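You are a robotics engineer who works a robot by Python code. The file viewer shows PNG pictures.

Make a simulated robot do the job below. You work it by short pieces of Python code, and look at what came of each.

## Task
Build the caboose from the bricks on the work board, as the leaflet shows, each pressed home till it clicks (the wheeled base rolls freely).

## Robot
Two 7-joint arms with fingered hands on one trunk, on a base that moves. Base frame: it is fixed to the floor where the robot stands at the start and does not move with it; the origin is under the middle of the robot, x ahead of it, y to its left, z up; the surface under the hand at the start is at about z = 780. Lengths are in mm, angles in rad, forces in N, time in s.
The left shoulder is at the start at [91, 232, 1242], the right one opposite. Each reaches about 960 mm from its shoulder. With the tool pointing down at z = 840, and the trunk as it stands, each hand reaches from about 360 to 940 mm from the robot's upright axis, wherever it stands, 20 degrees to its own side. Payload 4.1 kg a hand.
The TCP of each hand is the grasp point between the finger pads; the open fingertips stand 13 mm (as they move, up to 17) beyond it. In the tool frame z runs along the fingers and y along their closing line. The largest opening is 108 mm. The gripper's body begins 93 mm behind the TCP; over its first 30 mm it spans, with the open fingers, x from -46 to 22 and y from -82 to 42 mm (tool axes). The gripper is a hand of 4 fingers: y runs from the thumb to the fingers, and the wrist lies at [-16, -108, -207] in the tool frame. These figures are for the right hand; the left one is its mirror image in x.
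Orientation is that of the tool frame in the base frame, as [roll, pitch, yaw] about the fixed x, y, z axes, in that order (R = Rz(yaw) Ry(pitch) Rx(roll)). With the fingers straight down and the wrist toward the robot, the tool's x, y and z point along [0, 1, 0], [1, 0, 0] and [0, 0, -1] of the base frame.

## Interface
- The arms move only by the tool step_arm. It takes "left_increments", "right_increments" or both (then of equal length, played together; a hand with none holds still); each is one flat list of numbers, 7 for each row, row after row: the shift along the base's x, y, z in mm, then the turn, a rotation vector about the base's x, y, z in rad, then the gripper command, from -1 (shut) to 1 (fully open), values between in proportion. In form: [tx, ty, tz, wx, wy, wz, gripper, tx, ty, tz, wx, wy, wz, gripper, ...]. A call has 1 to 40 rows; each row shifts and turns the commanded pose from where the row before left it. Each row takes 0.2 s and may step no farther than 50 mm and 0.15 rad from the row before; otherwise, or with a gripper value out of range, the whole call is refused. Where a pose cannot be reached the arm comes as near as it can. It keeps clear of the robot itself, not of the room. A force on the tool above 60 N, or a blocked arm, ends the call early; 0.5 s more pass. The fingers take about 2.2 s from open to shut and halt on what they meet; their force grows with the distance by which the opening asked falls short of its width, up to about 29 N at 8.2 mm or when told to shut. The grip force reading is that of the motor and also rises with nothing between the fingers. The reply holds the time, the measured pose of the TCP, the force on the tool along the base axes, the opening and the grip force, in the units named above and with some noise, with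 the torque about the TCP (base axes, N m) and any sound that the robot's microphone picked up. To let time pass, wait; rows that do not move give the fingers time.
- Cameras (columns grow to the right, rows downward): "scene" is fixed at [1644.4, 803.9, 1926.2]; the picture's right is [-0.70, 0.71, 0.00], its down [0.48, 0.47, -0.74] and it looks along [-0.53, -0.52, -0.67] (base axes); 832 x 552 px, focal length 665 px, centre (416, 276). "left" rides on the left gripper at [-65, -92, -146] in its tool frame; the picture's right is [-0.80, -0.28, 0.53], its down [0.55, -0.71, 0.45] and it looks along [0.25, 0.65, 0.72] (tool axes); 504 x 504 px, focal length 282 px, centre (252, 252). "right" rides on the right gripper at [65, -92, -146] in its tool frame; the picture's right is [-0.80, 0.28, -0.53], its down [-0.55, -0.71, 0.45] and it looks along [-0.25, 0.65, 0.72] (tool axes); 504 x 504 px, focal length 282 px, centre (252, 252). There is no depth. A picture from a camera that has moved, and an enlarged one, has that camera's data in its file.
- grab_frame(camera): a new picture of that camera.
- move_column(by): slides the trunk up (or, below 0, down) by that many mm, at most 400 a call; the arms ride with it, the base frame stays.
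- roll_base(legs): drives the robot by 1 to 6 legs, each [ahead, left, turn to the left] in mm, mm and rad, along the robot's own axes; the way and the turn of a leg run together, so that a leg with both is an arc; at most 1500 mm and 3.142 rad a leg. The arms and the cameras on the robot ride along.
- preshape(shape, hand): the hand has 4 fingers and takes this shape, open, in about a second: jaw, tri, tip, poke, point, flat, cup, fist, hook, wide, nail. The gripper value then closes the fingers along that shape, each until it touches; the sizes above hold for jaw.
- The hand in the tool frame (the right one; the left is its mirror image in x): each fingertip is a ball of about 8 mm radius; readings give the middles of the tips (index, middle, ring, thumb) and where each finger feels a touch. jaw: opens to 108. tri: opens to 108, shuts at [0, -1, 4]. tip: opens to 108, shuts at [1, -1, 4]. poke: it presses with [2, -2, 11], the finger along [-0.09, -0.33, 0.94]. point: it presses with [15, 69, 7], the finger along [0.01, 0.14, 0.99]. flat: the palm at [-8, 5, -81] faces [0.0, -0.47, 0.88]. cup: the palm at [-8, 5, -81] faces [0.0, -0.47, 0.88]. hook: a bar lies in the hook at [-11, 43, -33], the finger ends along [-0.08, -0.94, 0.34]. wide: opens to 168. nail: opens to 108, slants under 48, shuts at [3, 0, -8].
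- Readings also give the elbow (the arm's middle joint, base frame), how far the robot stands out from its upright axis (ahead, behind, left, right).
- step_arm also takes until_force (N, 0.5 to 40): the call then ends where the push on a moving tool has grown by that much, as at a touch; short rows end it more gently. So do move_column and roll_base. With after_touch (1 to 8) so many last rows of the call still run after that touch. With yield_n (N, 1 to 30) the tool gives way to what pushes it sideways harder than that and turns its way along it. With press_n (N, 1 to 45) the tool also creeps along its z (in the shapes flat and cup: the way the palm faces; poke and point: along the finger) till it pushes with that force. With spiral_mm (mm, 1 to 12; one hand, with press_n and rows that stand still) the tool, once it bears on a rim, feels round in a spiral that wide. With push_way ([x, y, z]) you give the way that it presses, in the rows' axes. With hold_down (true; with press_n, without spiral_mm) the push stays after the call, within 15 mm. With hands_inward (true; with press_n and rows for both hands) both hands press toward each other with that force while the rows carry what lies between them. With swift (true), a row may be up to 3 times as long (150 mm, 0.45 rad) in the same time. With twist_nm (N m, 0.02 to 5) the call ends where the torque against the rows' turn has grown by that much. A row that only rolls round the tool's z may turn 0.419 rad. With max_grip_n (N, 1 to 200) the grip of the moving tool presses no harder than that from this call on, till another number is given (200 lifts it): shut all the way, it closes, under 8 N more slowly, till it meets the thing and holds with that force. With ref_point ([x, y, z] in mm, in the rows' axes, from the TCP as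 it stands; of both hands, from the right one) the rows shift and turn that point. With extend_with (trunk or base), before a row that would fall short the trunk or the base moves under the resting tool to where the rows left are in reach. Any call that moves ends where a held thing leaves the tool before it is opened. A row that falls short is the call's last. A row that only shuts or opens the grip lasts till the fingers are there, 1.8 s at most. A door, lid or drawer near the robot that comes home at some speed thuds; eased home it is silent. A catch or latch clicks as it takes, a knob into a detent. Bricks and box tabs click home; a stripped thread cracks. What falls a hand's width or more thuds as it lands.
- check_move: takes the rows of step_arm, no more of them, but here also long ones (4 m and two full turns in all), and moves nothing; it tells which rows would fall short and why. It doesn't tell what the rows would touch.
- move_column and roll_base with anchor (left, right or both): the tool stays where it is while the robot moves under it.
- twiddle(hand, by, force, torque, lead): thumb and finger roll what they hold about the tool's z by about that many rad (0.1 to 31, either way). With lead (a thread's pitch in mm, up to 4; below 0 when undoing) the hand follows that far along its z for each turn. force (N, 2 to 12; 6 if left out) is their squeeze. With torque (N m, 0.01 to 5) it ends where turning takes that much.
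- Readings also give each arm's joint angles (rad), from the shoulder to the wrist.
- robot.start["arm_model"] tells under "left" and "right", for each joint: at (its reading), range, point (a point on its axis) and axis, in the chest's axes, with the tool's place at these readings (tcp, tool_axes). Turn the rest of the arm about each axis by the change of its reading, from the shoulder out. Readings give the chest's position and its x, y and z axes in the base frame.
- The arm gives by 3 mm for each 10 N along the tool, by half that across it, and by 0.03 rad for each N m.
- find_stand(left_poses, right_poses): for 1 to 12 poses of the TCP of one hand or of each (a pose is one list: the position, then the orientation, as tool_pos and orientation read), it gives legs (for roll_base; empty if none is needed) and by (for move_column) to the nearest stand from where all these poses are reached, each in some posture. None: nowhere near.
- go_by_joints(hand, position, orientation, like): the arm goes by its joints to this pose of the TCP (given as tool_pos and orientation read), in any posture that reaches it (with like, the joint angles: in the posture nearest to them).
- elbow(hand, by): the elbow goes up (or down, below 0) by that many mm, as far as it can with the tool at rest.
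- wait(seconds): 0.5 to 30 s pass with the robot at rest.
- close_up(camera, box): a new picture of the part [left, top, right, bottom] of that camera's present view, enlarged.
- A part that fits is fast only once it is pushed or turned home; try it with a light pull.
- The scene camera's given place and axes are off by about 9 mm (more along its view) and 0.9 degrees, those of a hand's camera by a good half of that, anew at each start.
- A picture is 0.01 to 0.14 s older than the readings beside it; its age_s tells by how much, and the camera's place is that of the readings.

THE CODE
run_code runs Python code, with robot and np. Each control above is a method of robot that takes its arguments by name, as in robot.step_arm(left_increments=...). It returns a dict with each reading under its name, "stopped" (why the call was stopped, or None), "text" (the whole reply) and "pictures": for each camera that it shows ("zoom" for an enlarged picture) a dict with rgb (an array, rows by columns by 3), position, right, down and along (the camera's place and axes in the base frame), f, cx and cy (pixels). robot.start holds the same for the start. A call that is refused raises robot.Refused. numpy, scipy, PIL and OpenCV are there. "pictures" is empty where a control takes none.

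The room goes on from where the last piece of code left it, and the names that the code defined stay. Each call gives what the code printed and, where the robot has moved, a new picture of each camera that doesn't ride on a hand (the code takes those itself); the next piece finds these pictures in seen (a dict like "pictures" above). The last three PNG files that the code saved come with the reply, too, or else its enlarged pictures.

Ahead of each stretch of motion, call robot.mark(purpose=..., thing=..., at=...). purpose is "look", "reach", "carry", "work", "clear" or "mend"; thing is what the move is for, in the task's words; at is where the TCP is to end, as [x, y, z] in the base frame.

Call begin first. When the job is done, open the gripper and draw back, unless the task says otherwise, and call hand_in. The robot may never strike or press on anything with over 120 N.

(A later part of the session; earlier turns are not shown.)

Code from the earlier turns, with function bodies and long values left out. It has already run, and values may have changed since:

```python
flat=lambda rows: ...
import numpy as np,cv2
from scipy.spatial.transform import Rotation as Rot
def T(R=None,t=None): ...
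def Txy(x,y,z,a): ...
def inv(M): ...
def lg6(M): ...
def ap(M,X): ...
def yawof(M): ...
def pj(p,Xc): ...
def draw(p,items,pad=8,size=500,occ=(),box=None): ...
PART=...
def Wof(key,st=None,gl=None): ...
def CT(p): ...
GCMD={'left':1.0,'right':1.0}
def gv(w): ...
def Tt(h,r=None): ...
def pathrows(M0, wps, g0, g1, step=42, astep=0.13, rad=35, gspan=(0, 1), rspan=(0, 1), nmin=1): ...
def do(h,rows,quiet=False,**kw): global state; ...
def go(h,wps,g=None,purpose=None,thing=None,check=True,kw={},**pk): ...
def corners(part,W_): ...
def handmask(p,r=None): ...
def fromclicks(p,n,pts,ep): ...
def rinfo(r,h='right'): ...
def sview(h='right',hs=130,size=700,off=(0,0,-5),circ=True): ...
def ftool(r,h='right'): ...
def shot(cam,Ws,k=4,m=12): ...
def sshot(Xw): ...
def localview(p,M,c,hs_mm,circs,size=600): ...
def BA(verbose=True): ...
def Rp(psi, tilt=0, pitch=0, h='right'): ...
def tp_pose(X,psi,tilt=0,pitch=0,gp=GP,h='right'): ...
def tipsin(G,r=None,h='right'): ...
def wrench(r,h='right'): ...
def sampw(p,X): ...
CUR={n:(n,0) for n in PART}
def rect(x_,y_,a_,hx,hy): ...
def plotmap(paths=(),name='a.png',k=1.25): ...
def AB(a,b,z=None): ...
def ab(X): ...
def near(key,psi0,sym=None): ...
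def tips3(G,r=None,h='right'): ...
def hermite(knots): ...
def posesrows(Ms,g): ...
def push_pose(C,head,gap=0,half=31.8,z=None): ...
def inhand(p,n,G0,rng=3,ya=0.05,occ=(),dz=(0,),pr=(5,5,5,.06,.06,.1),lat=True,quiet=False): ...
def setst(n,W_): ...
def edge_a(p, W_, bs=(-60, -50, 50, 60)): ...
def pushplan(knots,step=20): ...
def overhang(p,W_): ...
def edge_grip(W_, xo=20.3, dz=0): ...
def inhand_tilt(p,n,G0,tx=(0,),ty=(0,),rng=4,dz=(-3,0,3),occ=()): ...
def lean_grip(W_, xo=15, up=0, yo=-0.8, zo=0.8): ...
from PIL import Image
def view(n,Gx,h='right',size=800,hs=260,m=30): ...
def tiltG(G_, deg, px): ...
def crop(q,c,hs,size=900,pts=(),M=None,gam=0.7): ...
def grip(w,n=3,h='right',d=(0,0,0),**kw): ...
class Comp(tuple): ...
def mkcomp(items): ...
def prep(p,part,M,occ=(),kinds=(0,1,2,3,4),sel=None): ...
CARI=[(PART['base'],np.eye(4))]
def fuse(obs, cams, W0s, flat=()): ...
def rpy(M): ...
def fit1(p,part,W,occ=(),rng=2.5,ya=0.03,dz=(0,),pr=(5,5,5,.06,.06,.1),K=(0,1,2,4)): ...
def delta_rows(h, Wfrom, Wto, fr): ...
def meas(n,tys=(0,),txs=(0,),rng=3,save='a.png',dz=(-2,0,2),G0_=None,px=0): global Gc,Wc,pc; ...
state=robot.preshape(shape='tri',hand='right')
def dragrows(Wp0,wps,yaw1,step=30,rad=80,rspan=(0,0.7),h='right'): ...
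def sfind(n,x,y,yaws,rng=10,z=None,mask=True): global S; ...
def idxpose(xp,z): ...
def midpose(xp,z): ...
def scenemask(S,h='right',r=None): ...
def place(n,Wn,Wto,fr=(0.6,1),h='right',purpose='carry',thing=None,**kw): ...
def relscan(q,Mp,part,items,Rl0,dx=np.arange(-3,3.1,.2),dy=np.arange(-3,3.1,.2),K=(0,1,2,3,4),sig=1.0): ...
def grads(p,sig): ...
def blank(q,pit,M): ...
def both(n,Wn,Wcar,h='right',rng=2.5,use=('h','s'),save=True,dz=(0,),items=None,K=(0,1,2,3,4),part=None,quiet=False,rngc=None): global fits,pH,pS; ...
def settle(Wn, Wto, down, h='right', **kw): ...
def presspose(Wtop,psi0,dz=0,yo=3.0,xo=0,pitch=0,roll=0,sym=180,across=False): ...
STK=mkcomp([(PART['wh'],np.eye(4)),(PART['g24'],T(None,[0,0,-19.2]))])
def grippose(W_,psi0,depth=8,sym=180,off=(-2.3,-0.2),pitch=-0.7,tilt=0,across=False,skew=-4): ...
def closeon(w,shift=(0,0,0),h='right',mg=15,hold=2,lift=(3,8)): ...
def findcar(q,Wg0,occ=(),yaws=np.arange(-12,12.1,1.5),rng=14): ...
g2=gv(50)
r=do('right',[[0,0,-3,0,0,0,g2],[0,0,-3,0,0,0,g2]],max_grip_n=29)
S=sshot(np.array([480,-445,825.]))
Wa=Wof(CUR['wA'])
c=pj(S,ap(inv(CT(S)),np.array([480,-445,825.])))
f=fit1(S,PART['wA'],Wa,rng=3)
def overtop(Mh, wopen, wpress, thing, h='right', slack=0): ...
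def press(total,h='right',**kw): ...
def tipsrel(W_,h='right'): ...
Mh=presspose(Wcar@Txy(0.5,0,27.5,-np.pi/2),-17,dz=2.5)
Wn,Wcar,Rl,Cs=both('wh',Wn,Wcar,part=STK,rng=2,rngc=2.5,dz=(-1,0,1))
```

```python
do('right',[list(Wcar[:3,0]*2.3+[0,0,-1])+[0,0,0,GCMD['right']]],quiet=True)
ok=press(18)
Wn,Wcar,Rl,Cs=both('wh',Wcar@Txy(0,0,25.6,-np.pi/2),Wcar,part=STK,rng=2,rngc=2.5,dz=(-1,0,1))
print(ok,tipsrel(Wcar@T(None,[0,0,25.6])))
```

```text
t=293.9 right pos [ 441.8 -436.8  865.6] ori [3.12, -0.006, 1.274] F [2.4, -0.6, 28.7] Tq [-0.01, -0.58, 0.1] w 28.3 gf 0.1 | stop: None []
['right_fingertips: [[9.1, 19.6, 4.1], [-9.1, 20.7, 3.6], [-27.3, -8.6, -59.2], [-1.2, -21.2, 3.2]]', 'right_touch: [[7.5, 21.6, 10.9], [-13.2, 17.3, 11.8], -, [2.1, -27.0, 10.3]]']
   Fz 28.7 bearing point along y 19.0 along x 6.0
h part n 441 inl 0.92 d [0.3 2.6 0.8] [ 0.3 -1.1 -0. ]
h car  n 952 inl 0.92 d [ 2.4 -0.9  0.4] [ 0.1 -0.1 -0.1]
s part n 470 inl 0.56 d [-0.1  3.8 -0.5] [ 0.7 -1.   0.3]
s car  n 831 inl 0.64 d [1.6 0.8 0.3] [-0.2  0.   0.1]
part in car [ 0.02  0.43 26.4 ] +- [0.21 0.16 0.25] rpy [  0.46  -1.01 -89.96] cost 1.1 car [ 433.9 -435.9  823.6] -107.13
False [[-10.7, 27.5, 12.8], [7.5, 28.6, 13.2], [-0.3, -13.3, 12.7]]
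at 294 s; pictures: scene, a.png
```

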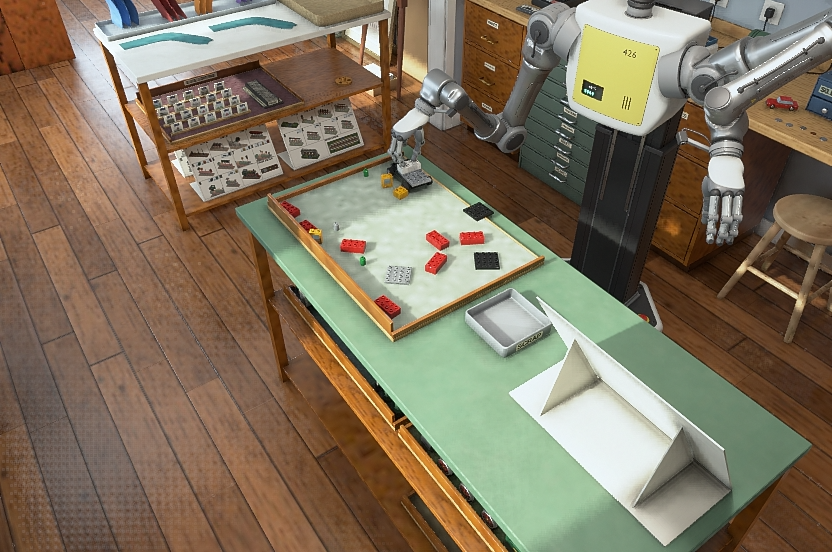

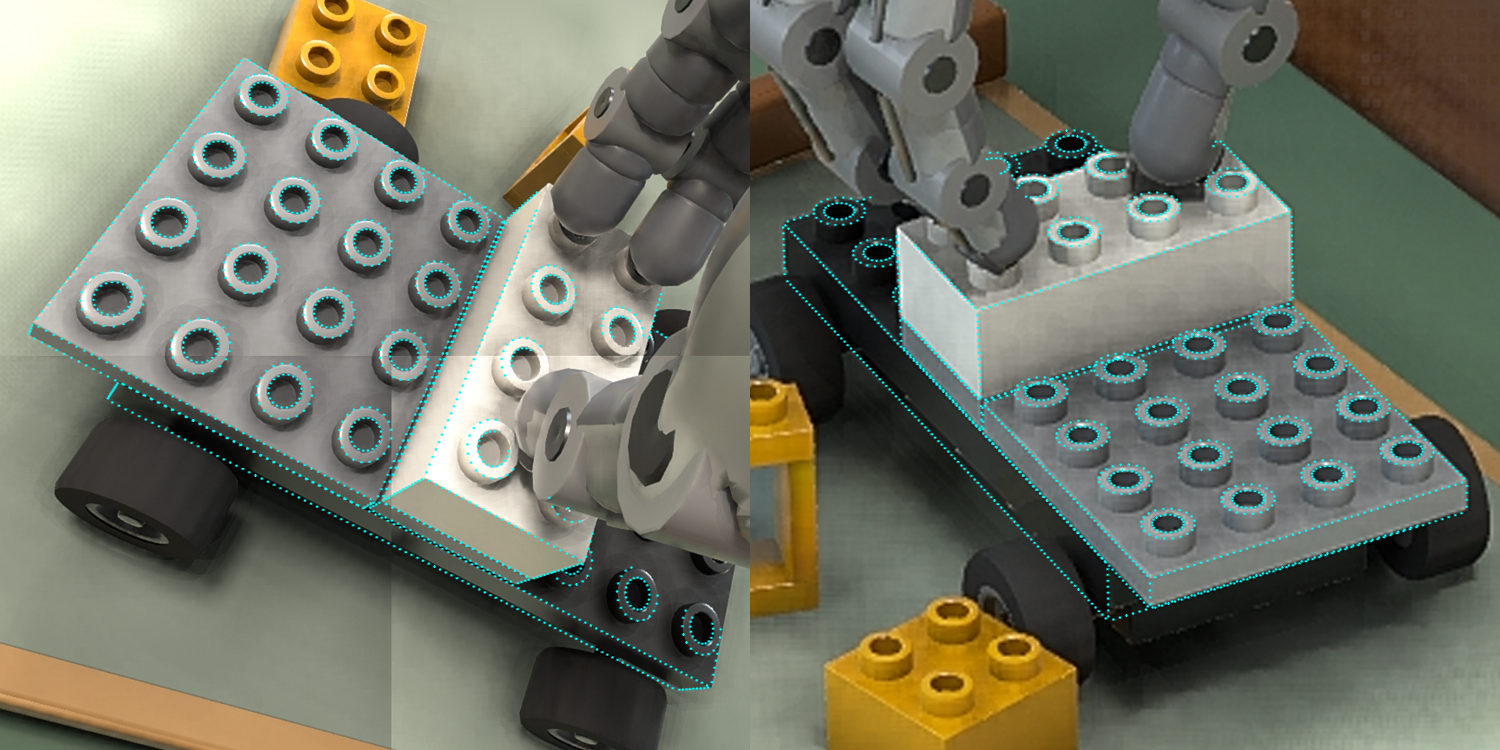

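```python
def rock(pitch=0,roll=0,dz=0,h='right',shift=(0,0,0)):
    # pitch>0 lifts the thumb; roll>0 lowers the middle finger's side
    M=Tt(h);rv=(M[:3,0]*np.radians(pitch)+M[:3,1]*np.radians(roll))/2;g=GCMD[h];d=np.array(shift)/2+[0,0,dz/2]
    r=do(h,[list(d)+list(rv)+[g]]*2);rinfo(r,h);wrench(r,h);return 'click' in r['text']
ok=rock(-7,0,-1.5)
Wn,Wcar,Rl,Cs=both('wh',Wcar@Txy(0,0,25.6,-np.pi/2),Wcar,part=STK,rng=2,rngc=2.5,dz=(-1,0,1),quiet=True)
print(ok,tipsrel(Wcar@T(None,[0,0,25.6])))
```

```text
t=294.9 right pos [ 437.2 -435.7  863.8] ori [3.015, 0.002, 1.271] F [-4.4, 0.6, 29.8] Tq [0.05, 0.1, 0.07] w 27.4 gf 0.0 | stop: None ['heard: click']
['right_fingertips: [[8.0, 22.2, 5.3], [-10.3, 21.0, 4.6], [-27.3, -8.6, -59.2], [-1.4, -19.5, 2.0]]', 'right_touch: [[10.1, 23.2, 12.9], [-9.7, 18.7, 12.8], -, [2.1, -22.4, 11.5]]']
   Fz 29.8 bearing point along y -4.0 along x 1.0
part in car [ 0.08 -0.04 25.72] +- [0.2  0.16 0.23] rpy [  0.48   0.44 -89.77] cost 1.6 car [ 434.2 -435.5  823.6] -107.07
True [[-8.6, 25.6, 12.2], [9.7, 24.3, 12.7], [0.8, -16.2, 10.2]]
at 296 s; pictures: scene, a.png
```

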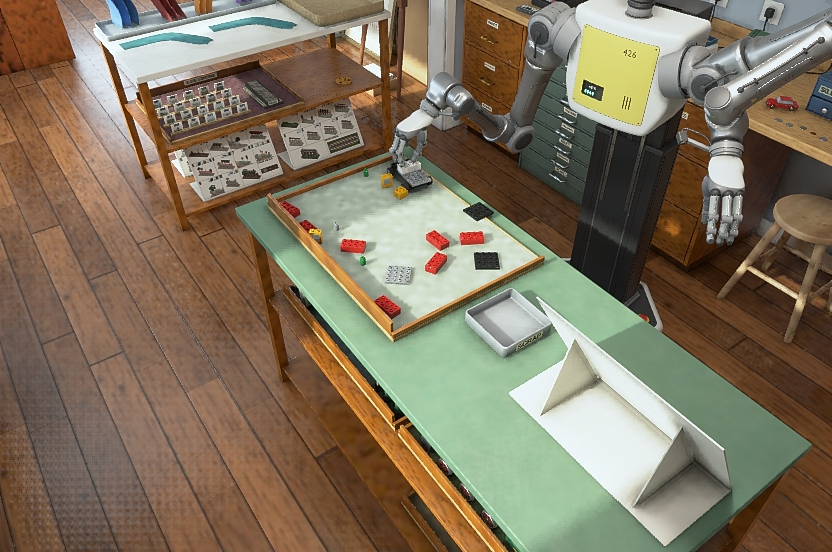

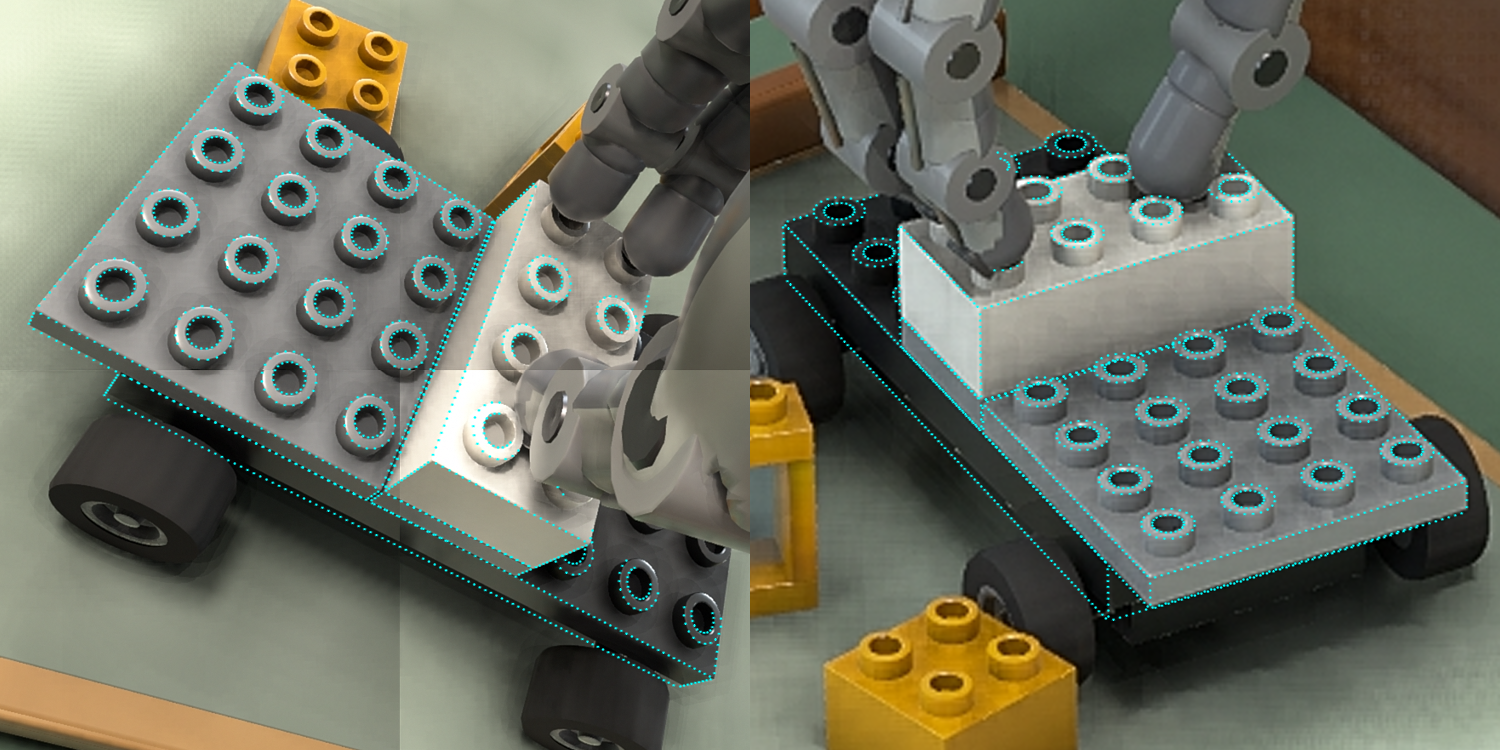

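```python
import inspect
p=robot.grab_frame(camera='scene')['pictures']['scene']
Image.fromarray(p['rgb']).save('a.png')
z=robot.close_up(camera='scene',box=[170,110,470,310])['pictures']['zoom']
Image.fromarray(z['rgb']).save('b.png')
ph=robot.grab_frame(camera='right')['pictures']['right']
Image.fromarray(ph['rgb']).save('c.png')
print({k:state[k] for k in state if k not in ('text','pictures')})
print(PART)
print(CUR)
```

```text
{'stopped': None, 'time': 294.9, 'left_tool_pos': [418.8, 446.2, 1069.2], 'left_orientation': [2.844, 0.0, 2.171], 'left_wrist_force': [0.0, 0.2, 0.1], 'left_ft_torque': [0.02, 0.01, 0.0], 'left_grip_width': 107.4, 'left_grip_force': 0.0, 'left_shape': 'jaw', 'left_fingertips': [[-8.8, 60.7, 3.7], [10.1, 62.3, 3.3], [28.0, 61.9, -0.4], [6.4, -60.5, 2.5]], 'left_joint angles': [-0.044, 2.339, -0.096, 2.51, -2.302, 1.047, -1.08], 'left_elbow': [107.3, 517.6, 1478.6], 'right_tool_pos': [437.2, -435.7, 863.8], 'right_orientation': [3.015, 0.002, 1.271], 'right_wrist_force': [-4.4, 0.6, 29.8], 'right_ft_torque': [0.05, 0.1, 0.07], 'right_grip_width': 27.4, 'right_grip_force': 0.0, 'right_shape': 'tri', 'right_fingertips': [[8.0, 22.2, 5.3], [-10.3, 21.0, 4.6], [-27.3, -8.6, -59.2], [-1.4, -19.5, 2.0]], 'right_touch': [[10.1, 23.2, 12.9], [-9.7, 18.7, 12.8], None, [2.1, -22.4, 11.5]], 'right_joint angles': [-0.115, 0.22, 0.253, 2.398, 0.154, -1.566, 0.19], 'right_elbow': [50.5, -330.8, 844.8], "right joints allow a turn about the tool's z of": [1.222, -4.538], 'trunk travel left (down, up)': [-724.0, 216.0], 'robot x, y, heading': [1.0, -0.2, 0.001], 'stands out': [492.0, 289.0, 606.0, 489.0], 'chest position': [-0.8, 3.1, 1217.1], 'chest axes': [[1.0, -0.0001, 0.0011], [0.0001, 1.0, -0.0029], [-0.0011, 0.0029, 1.0]], 'heard': 'click'}
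{'base': (8, 4, 12), 'yel': (2, 2, 19.2), 'gA': (4, 4, 6.4), 'gB': (4, 4, 6.4), 'kA': (4, 4, 6.4), 'kB': (4, 4, 6.4), 'g24': (4, 2, 6.4), 'rp': (4, 2, 6.4), 'wh': (4, 2, 19.2), 'rC': (4, 2, 19.2), 'rD': (4, 2, 19.2), 'rE': (4, 2, 19.2), 'rF': (4, 2, 19.2), 'rG': (4, 2, 19.2), 'rH': (4, 2, 19.2), 'wA': (2, 1, 38.4), 'wB': (2, 1, 38.4), 'cA': (1, 1, 19.2, 1), 'cB': (1, 1, 19.2, 1), 'cG': (1, 1, 19.2, 1)}
{'base': ('base', 0), 'yel': ('yel', 0), 'gA': ('gA', 7), 'gB': ('gB', 0), 'kA': ('kA', 4), 'kB': ('kB', 0), 'g24': ('g24', 1), 'rp': ('rp', 0), 'wh': ('wh', 0), 'rC': ('rC', 0), 'rD': ('rD', 0), 'rE': ('rE', 0), 'rF': ('rF', 0), 'rG': ('rG', 0), 'rH': ('rH', 0), 'wA': ('wA', 0), 'wB': ('wB', 0), 'cA': ('cA', 0), 'cB': ('cB', 0), 'cG': ('cG', 0)}
at 296 s; pictures: a.png, b.png, c.png
```

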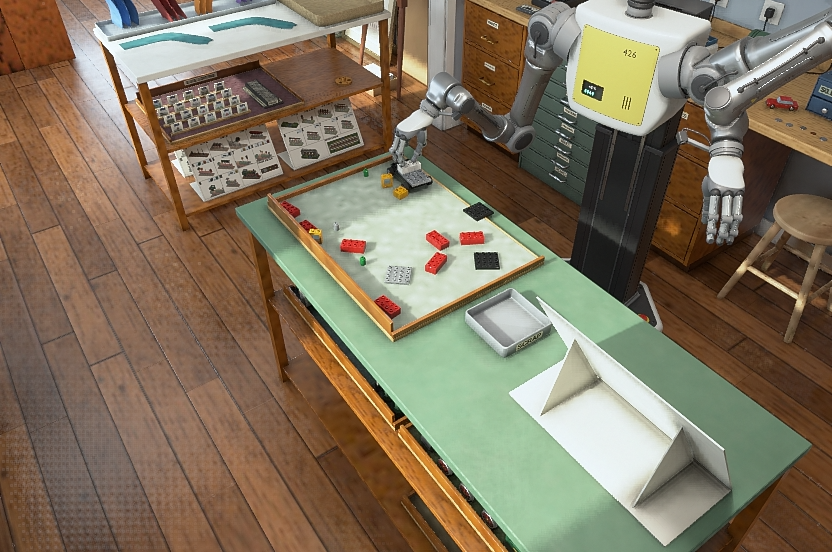

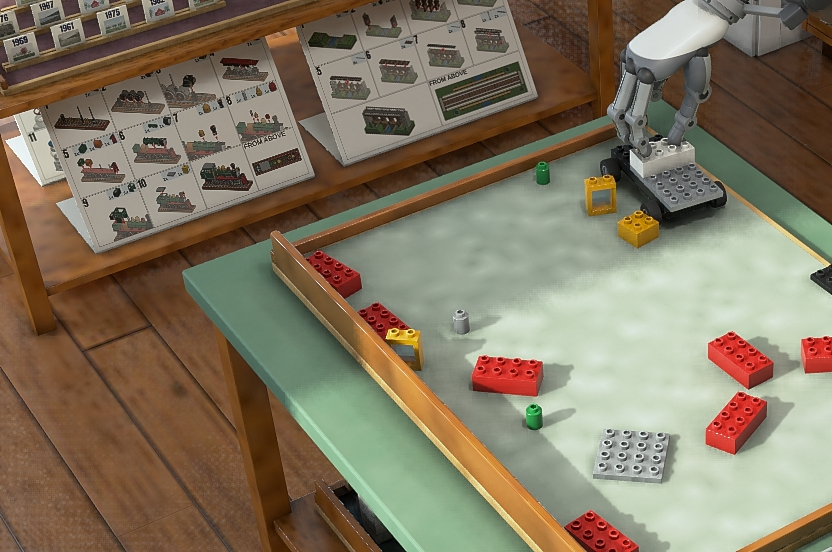

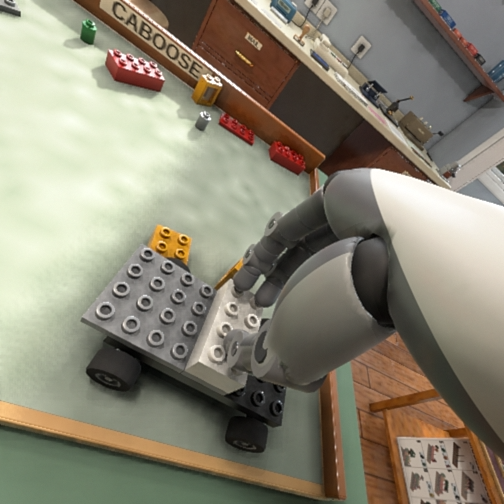

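```python
CARI.append((PART['g24'],Txy(0,0,6.4,-np.pi/2)));CARI.append((PART['wh'],Txy(0,0,25.6,-np.pi/2)))
print([(p_,np.round(L[:3,3],1)) for p_,L in CARI])
for n in ('rC','gB'):
    W=Wof(CUR[n]);print(n,np.round(W[:3,3],1),np.degrees(yawof(W)),ab(W[:3,3]))
WrC=Wof(CUR['rC']);WgB=Wof(CUR['gB'])
def leave(h,wps,g=None,purpose=None,thing=None,slack=None,kw={},check=True,**pk):
    # as go, but from a pose that is under load
    M0=Tt(h).copy();slack=0.45*max(state[h+'_wrist_force'][2],0) if slack is None else slack;M0[2,3]-=slack
    rows=pathrows(M0,wps,GCMD[h],GCMD[h] if g is None else g,**pk)
    if check:
        t=robot.check_move(**{h+'_increments':flat(rows)})['text']
        if 'every row is in reach' not in t: raise RuntimeError(t)
    if purpose:robot.mark(purpose=purpose,thing=thing,at=[float(v) for v in wps[-1][:3,3]])
    r=do(h,rows,**kw);e=lg6(Tt(h)@T(wps[-1][:3,:3].T));print('   err',Tt(h)[:3,3]-wps[-1][:3,3],e[3:]*1e3,'rows',len(rows));return r
Mg=grippose(WrC,-54,depth=8.5);Mh=Mg.copy();Mh[2,3]+=26
P0=Tt('right')[:3,3];M0=Tt('right').copy();M0[2,3]-=13.5
wps=[[P0[0],P0[1],897],[Mh[0,3]-30,Mh[1,3]-12,880],Mh]
rows=pathrows(M0,wps,GCMD['right'],gv(78),rad=18,gspan=(0.15,0.8),rspan=(0.15,0.9))
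print(np.round(np.cumsum(np.array(rows)[:,:3],0)+M0[:3,3]));print(robot.check_move(right_increments=flat(rows))['text'])
```

```text
[((8, 4, 12), array([0., 0., 0.])), ((4, 4, 6.4), array([-48. ,   0. ,   6.4])), ((4, 2, 6.4), array([0. , 0. , 6.4])), ((4, 2, 19.2), array([ 0. ,  0. , 25.6]))]
rC [ 776.8 -307.3  810.6] -53.672568673646225 [377.28 309.22]
gB [ 769.2 -142.2  797.8] -52.16384656978696 [341.43 470.52]
[[ 437. -436.  864.]
 [ 441. -434.  892.]
 [ 475. -421.  895.]
 [ 511. -408.  893.]
 [ 547. -394.  891.]
 [ 583. -381.  889.]
 [ 618. -367.  887.]
 [ 654. -354.  885.]
 [ 690. -340.  883.]
 [ 726. -327.  881.]
 [ 757. -315.  867.]
 [ 772. -309.  843.]
 [ 779. -306.  832.]]
every row is in reach
right fingertips at the last pose, as now bent (base frame): [[799.0, -320.0, 828.0], [782.0, -329.0, 827.0], [751.0, -314.0, 890.0], [767.0, -291.0, 828.0]]
at 296 s; pictures: scene
```

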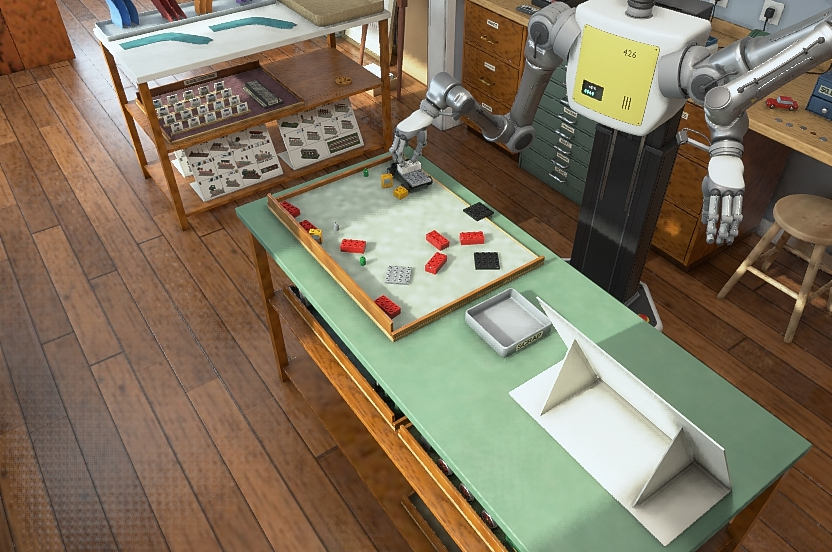

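```python
P0=Tt('right')[:3,3]
robot.mark(purpose='clear',thing='white 2x4 brick on the caboose',at=[float(P0[0]),float(P0[1]),893.])
g=GCMD['right']
r=do('right',[[0,0,10,0,0,0,g],[0,0,16,0,0,0,g],[3,1,16,0,0,0,g]])
q=shot('right',[corners(pt,Wcar@L) for pt,L in CARI],m=14);handmask(q)
f=fit1(q,mkcomp(CARI),Wcar,rng=4,pr=(4,4,3,.02,.02,.06));W_=CT(q)@f['M'];print(f['n'],f['inl'],np.round(W_[:3,3],1),rpy(W_))
im1=draw(q,[(mkcomp(CARI),f['M'])],pad=10,size=800)
S=sshot(Wcar[:3,3]);scenemask(S)
f2=fit1(S,mkcomp(CARI),Wcar,rng=4,pr=(4,4,3,.02,.02,.06));W2=CT(S)@f2['M'];print(f2['n'],f2['inl'],np.round(W2[:3,3],1),rpy(W2))
im1.save('a.png');Image.fromarray(S['rgb']).save('b.png');Image.fromarray(q['rgb']).save('c.png')
```

```text
t=297.0 right pos [ 440.1 -437.3  891.1] ori [3.027, -0.001, 1.27] F [0.4, -0.5, 0.2] Tq [0.02, -0.01, -0.01] w 28.0 gf 0.1 | stop: None []
1577 0.2339885859226379 [ 437.4 -438.1  824.1] [  -0.12   -0.11 -108.52]
1693 0.2108682811577082 [ 432.4 -428.5  824.7] [  -1.13    0.   -105.7 ]
at 297 s; pictures: scene, a.png, b.png, c.png
```

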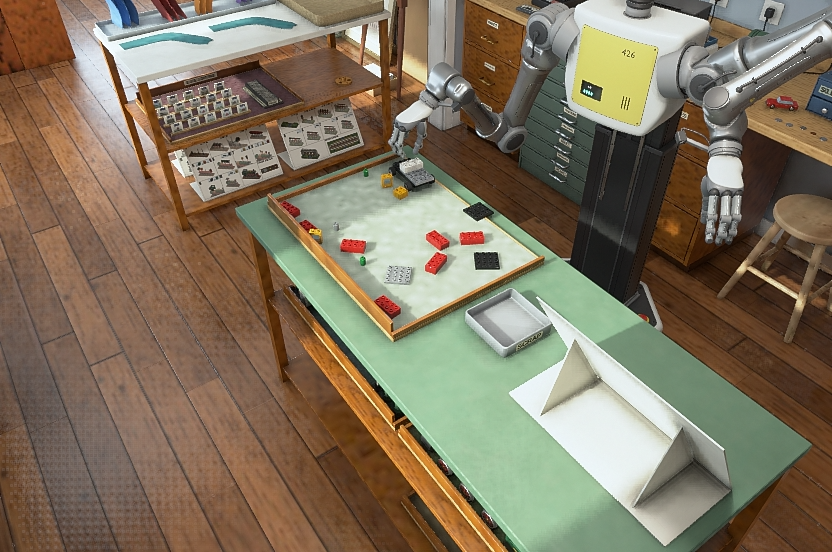

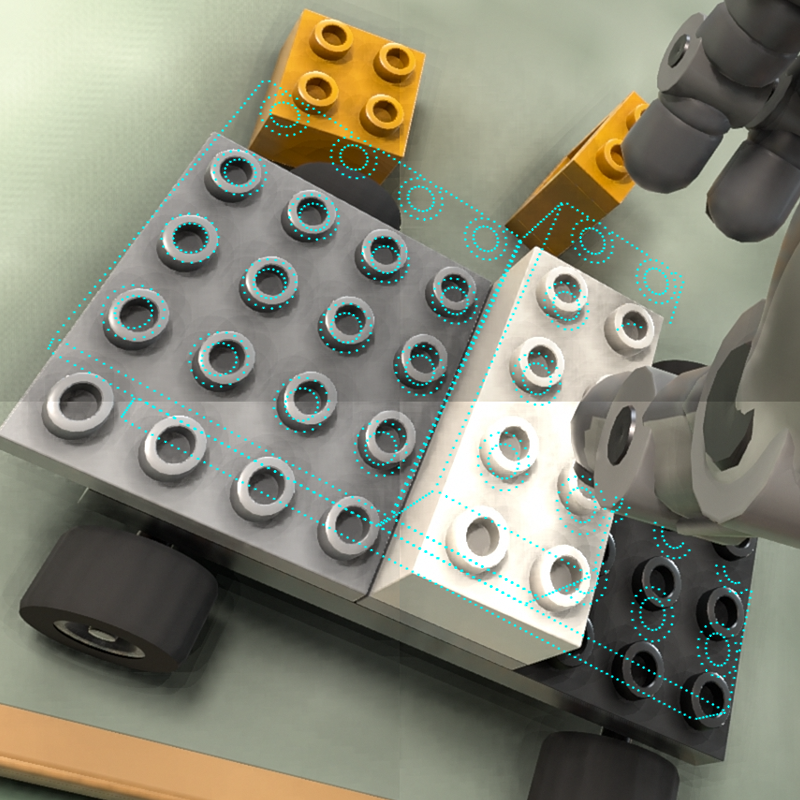

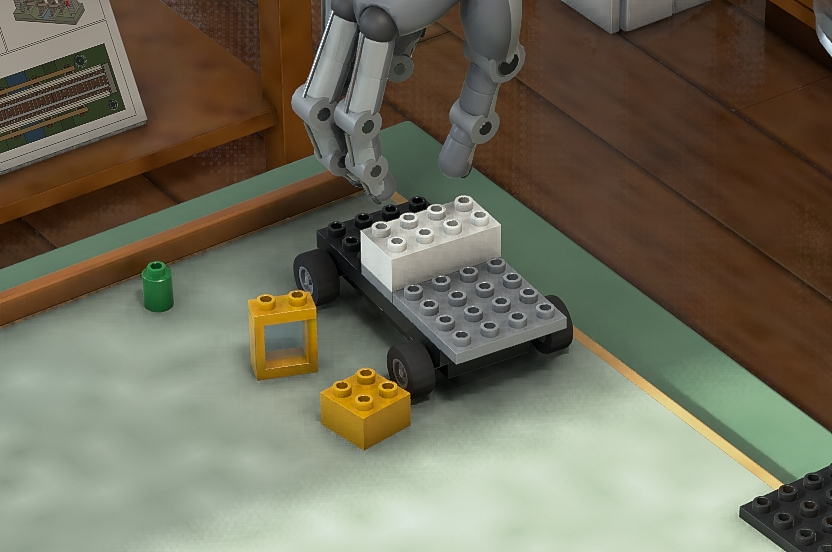

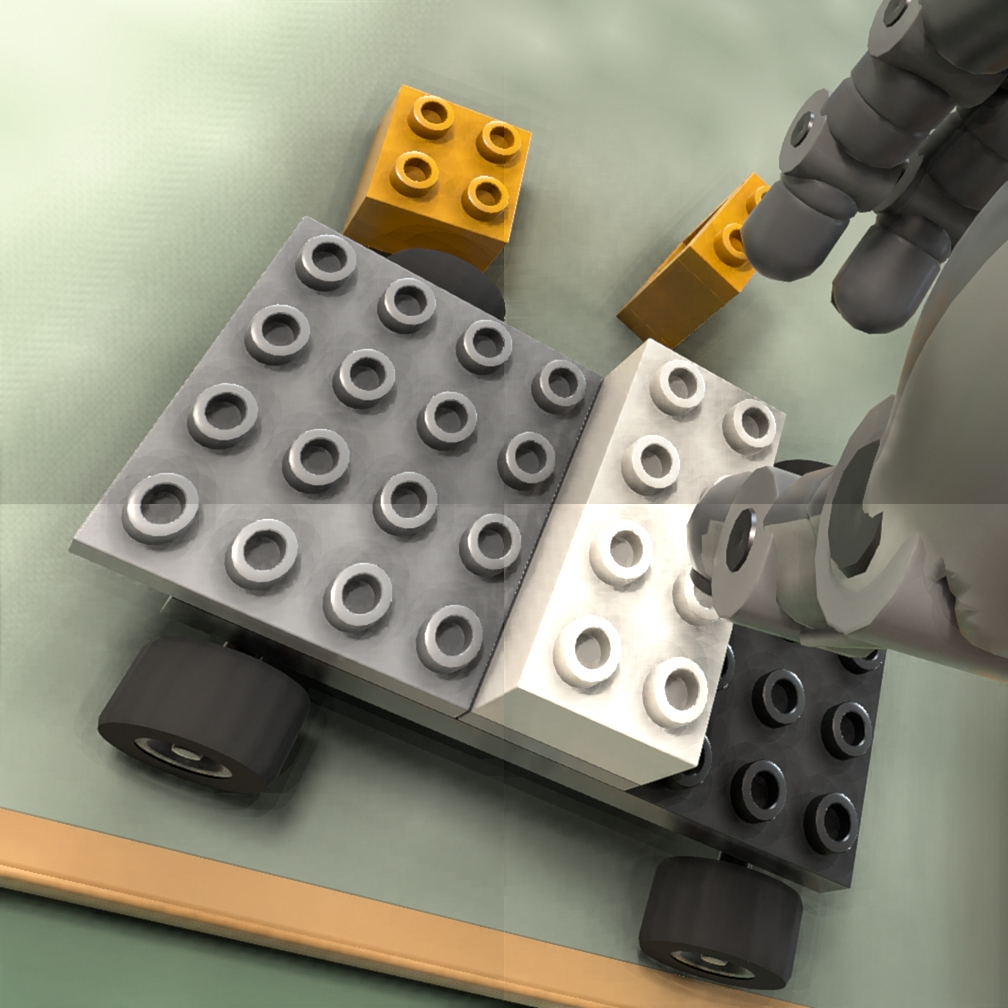

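```python
W0=Wcar.copy()
W1=findcar(q,Wcar@Txy(0,-14,0,0),yaws=np.arange(-6,6.1,1.5),rng=10)
f=fit1(q,mkcomp(CARI),W1,rng=2,pr=(4,4,3,.02,.02,.06));W_=CT(q)@f['M'];print(f['n'],f['inl'],np.round(W_[:3,3],1),rpy(W_))
f2=fit1(S,mkcomp(CARI),W_,rng=3,pr=(4,4,3,.02,.02,.06));W2=CT(S)@f2['M'];print(f2['n'],f2['inl'],np.round(W2[:3,3],1),rpy(W2))
draw(q,[(mkcomp(CARI),f['M'])],pad=10,size=800).save('a.png')
print('moved',np.round((inv(W0)@W_)[:3,3],1))
for u_ in(-49,49):
    for v_ in(-48,-34,34,48):print(u_,v_,np.round(ab(ap(W_,[u_,v_,0])),1))
# where was it while pressed?
ph['cam']='right'
print(ph.keys(), q.keys())
```

```text
[(np.float64(2.01), np.float64(1.5), [426.1, -434.9]), (np.float64(1.39), np.float64(3.0), [427.1, -435.0]), (np.float64(1.17), np.float64(0.0), [424.1, -434.4]), (np.float64(0.96), np.float64(4.5), [427.2, -434.8])]
1634 0.9216646266829865 [ 426.4 -434.8  823.2] [   0.04   -0.01 -105.23]
1692 0.6382978723404256 [ 426.  -435.1  823.4] [  -0.1    -0.08 -105.22]
moved [ 1.7 -7.6 -0.4]
-49 -48 [ 10.8 176.5]
-49 -34 [ 24.7 175.2]
-49 34 [ 92.4 168.9]
-49 48 [106.4 167.6]
49 -48 [ 1.7 79. ]
49 -34 [15.6 77.7]
49 34 [83.3 71.3]
49 48 [97.3 70. ]
dict_keys(['position', 'right', 'down', 'along', 'f', 'cx', 'cy', 'age_s', 'rgb', 'cam']) dict_keys(['position', 'right', 'down', 'along', 'f', 'cx', 'cy', 'rgb', 'cam', 'spread', 'full', 'tool', 'k', 'org', 'mask', 'fmask', 'tipuv', '_g'])
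at 297 s; pictures: a.png
```

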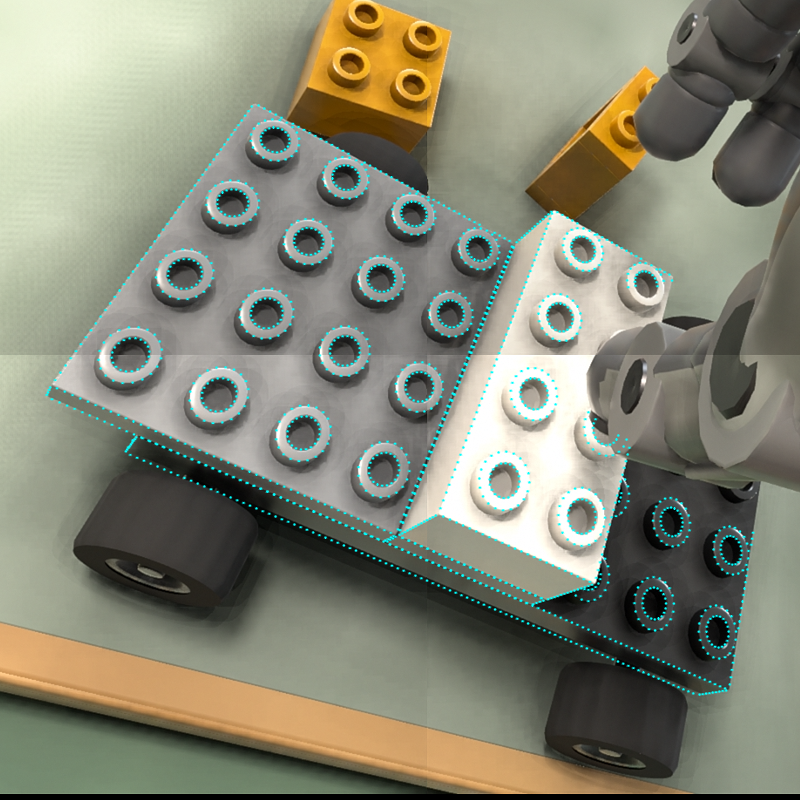

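```python
Wcar=Txy(426.3,-434.9,823.4,np.radians(-105.23))
Wwh=Wcar@CARI[3][1]
Mg=grippose(Wwh,-15,depth=9);print(Mg[:3,3],rpy(Mg))
Mh=Mg.copy();Mh[2,3]+=24
r=go('right',[Mh],gv(76),'mend','wheeled base, too near the front edge of the board',nmin=6,gspan=(0,0.8))
Wcar_=Wcar
q=shot('right',[corners(pt,Wcar@L) for pt,L in CARI],m=14);handmask(q)
f=fit1(q,mkcomp(CARI),Wcar,rng=3,pr=(4,4,3,.02,.02,.06));W_=CT(q)@f['M'];print(f['n'],f['inl'],np.round(W_[:3,3],1),rpy(W_))
print(tipsrel(W_@CARI[3][1]))
draw(q,[(mkcomp(CARI),f['M'])],pad=10,size=800).save('a.png')
```

```text
[ 427.2  -432.78  843.8 ] [179.3    0.    70.77]
t=298.8 right pos [ 427.7 -430.6  867.9] ori [3.127, 0.002, 1.239] F [0.1, -0.6, 0.4] Tq [0.01, 0.01, -0.01] w 75.4 gf 0.0 | stop: None []
   err [0.5  2.18 0.1 ] [-2.67 -1.59  3.83] rows 6
1391 0.9432063263838965 [ 424.6 -435.8  823.9] [   0.16   -0.01 -105.28]
[[-46.6, -12.2, 14.8], [-46.3, 6.7, 15.3], [44.4, -3.0, 15.5]]
at 299 s; pictures: scene, a.png
```

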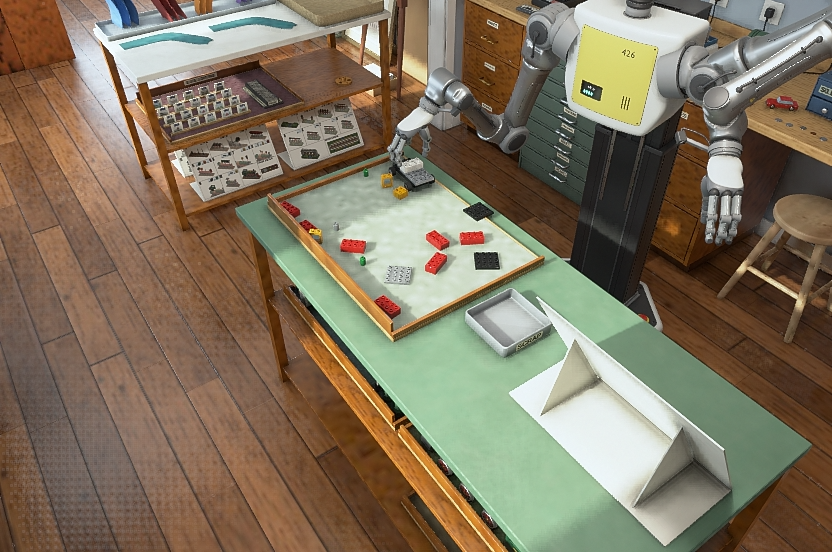

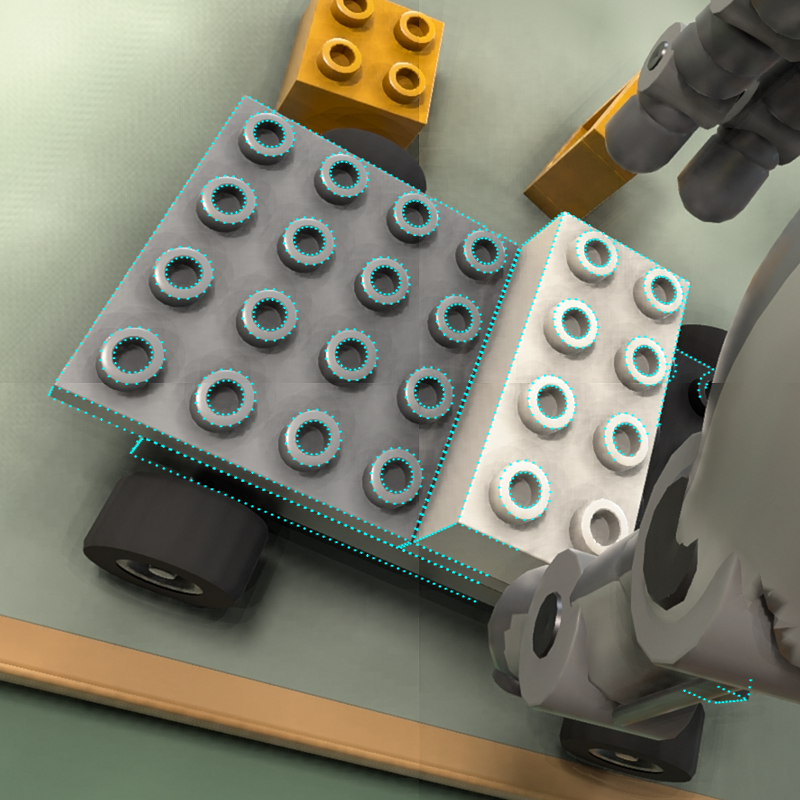

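```python
Wcar=Txy(W_[0,3],W_[1,3],823.6,yawof(W_));Wwh=Wcar@CARI[3][1]
Mg=grippose(Wwh,-15,depth=9.5)
r=go('right',[Mg],None,'mend','wheeled base, too near the front edge of the board',nmin=3,kw=dict(until_force=6))
print(tipsrel(Wwh))
```

```text
t=300.3 right pos [ 425.6 -434.   843.6] ori [3.127, 0.0, 1.239] F [-0.2, 1.0, 0.8] Tq [0.0, -0.02, -0.01] w 75.6 gf 0.0 | stop: None []
   err [ 0.08 -0.33  0.1 ] [-0.78 -2.24  4.66] rows 3
[[-45.3, -8.4, -9.1], [-45.1, 10.5, -8.6], [45.7, 0.8, -8.7]]
at 300 s; pictures: scene
```

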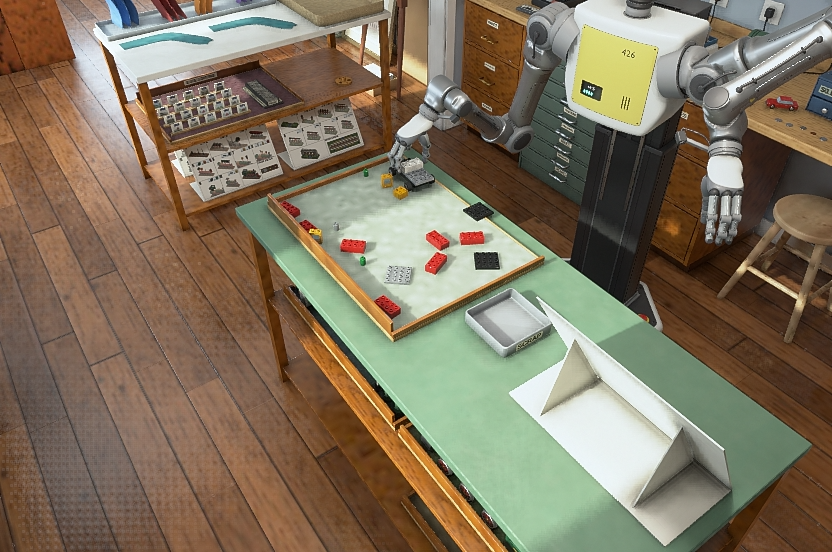

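```python
M_before=Tt('right').copy()
r=closeon(55,shift=(0.6,0,0),lift=(3,7))
Wg=Tt('right')@inv(M_before)@Wcar
q=shot('right',[corners(pt,Wg@L) for pt,L in CARI],m=14);handmask(q)
f=fit1(q,mkcomp(CARI),Wg,rng=4,dz=(-8,-6,-4,-2,0),pr=(5,5,8,.1,.1,.1));W_=CT(q)@f['M'];print(f['n'],f['inl'],np.round(W_[:3,3],1),rpy(W_))
print(tipsrel(W_@CARI[3][1]))
draw(q,[(mkcomp(CARI),f['M'])],pad=10,size=800).save('a.png');sview('right',200,circ=False).save('b.png')
```

```text
t=302.2 right pos [ 426.1 -433.1  854.8] ori [3.133, -0.001, 1.232] F [0.4, 0.6, -0.5] Tq [-0.05, 0.0, 0.0] w 57.6 gf 10.9 | stop: None []
['right_fingertips: [[9.6, 35.6, 4.2], [-8.4, 36.9, 4.1], [-28.0, -6.8, -68.5], [-4.7, -38.3, 2.6]]', 'right_touch: [[9.4, 30.4, 4.5], [-9.4, 31.5, 4.2], -, [-2.8, -31.9, 3.0]]']
1208 0.9412251655629139 [ 424.1 -433.3  834.7] [  -0.5    -0.63 -105.73]
[[-37.9, -7.9, -9.0], [-38.0, 10.2, -9.1], [36.8, 1.7, -8.8]]
at 302 s; pictures: scene, a.png, b.png
```

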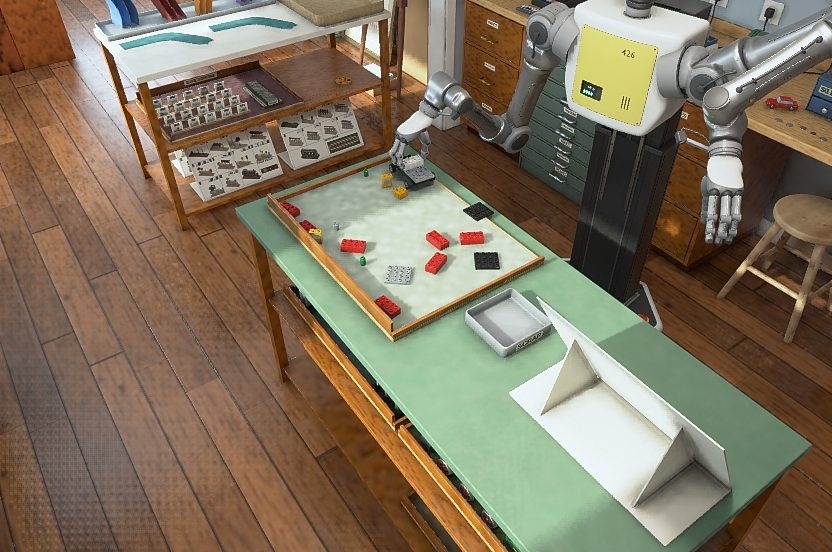

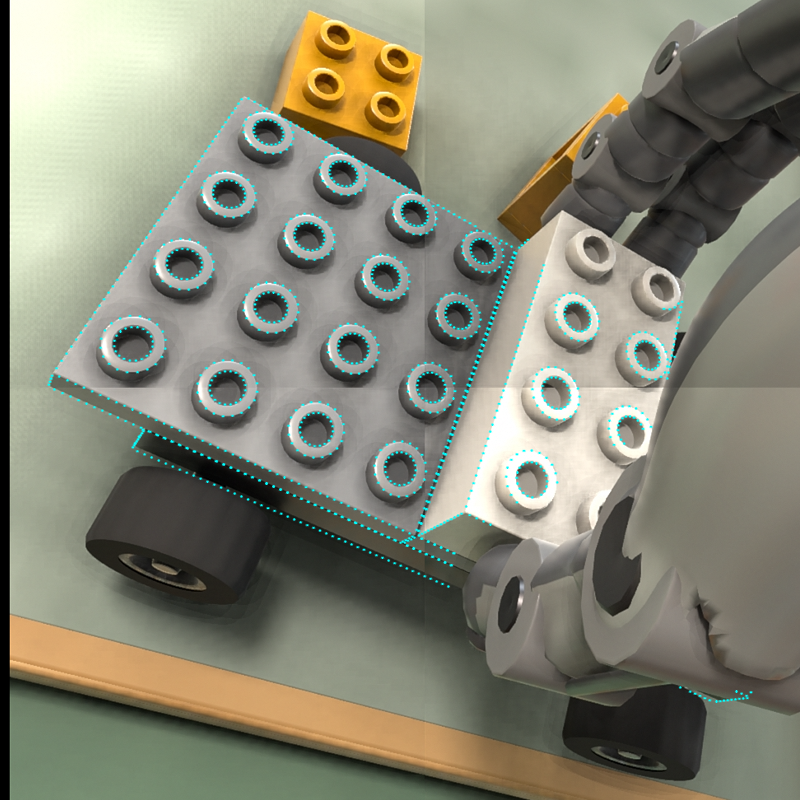

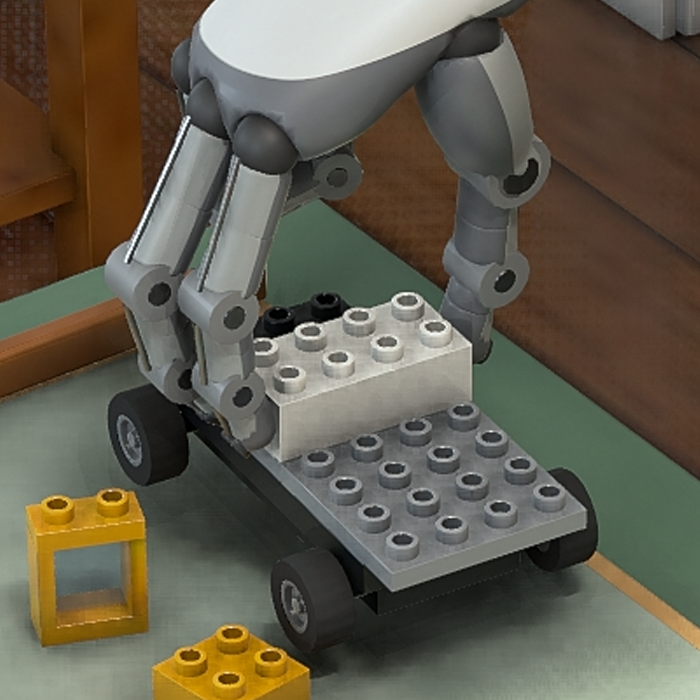

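```python
Gcar=inv(Tt('right'))@W_
Wt=Txy(635,-350,823.6+5,np.radians(-105));M1=Wt@inv(Gcar);P0=Tt('right')[:3,3]
d=(M1[:3,3]-P0)
wps=[[P0[0]+2,P0[1]+1,899],[P0[0]+d[0]*0.88,P0[1]+d[1]*0.88,899],M1]
r=go('right',wps,None,'mend','wheeled base, to the middle of the board',rad=14,step=30)
Wg=Tt('right')@Gcar
q=shot('right',[corners(pt,Wg@L) for pt,L in CARI],m=14);handmask(q)
f=fit1(q,mkcomp(CARI),Wg,rng=4,dz=(-4,-2,0),pr=(5,5,8,.1,.1,.1));W_=CT(q)@f['M'];print(f['n'],f['inl'],np.round(W_[:3,3],1),rpy(W_))
S=sshot(Wg[:3,3]);scenemask(S)
f2=fit1(S,mkcomp(CARI),W_,rng=4,pr=(4,4,3,.02,.02,.06));W2=CT(S)@f2['M'];print(f2['n'],f2['inl'],np.round(W2[:3,3],1),rpy(W2))
sview('right',250,circ=False).save('b.png')
```

```text
t=305.2 right pos [ 634.2 -351.1  848.6] ori [3.126, -0.009, 1.247] F [0.2, -1.1, -1.7] Tq [-0.03, -0.03, 0.0] w 57.7 gf 9.9 | stop: None []
   err [-2.53 -1.19 -0.09] [-2.93  2.12  2.19] rows 12
1207 0.9146644573322287 [ 634.6 -351.6  827.9] [   0.06    0.93 -105.15]
1418 0.6403385049365303 [ 634.  -352.3  826.3] [  -0.11    0.8  -105.14]
at 305 s; pictures: scene, b.png
```

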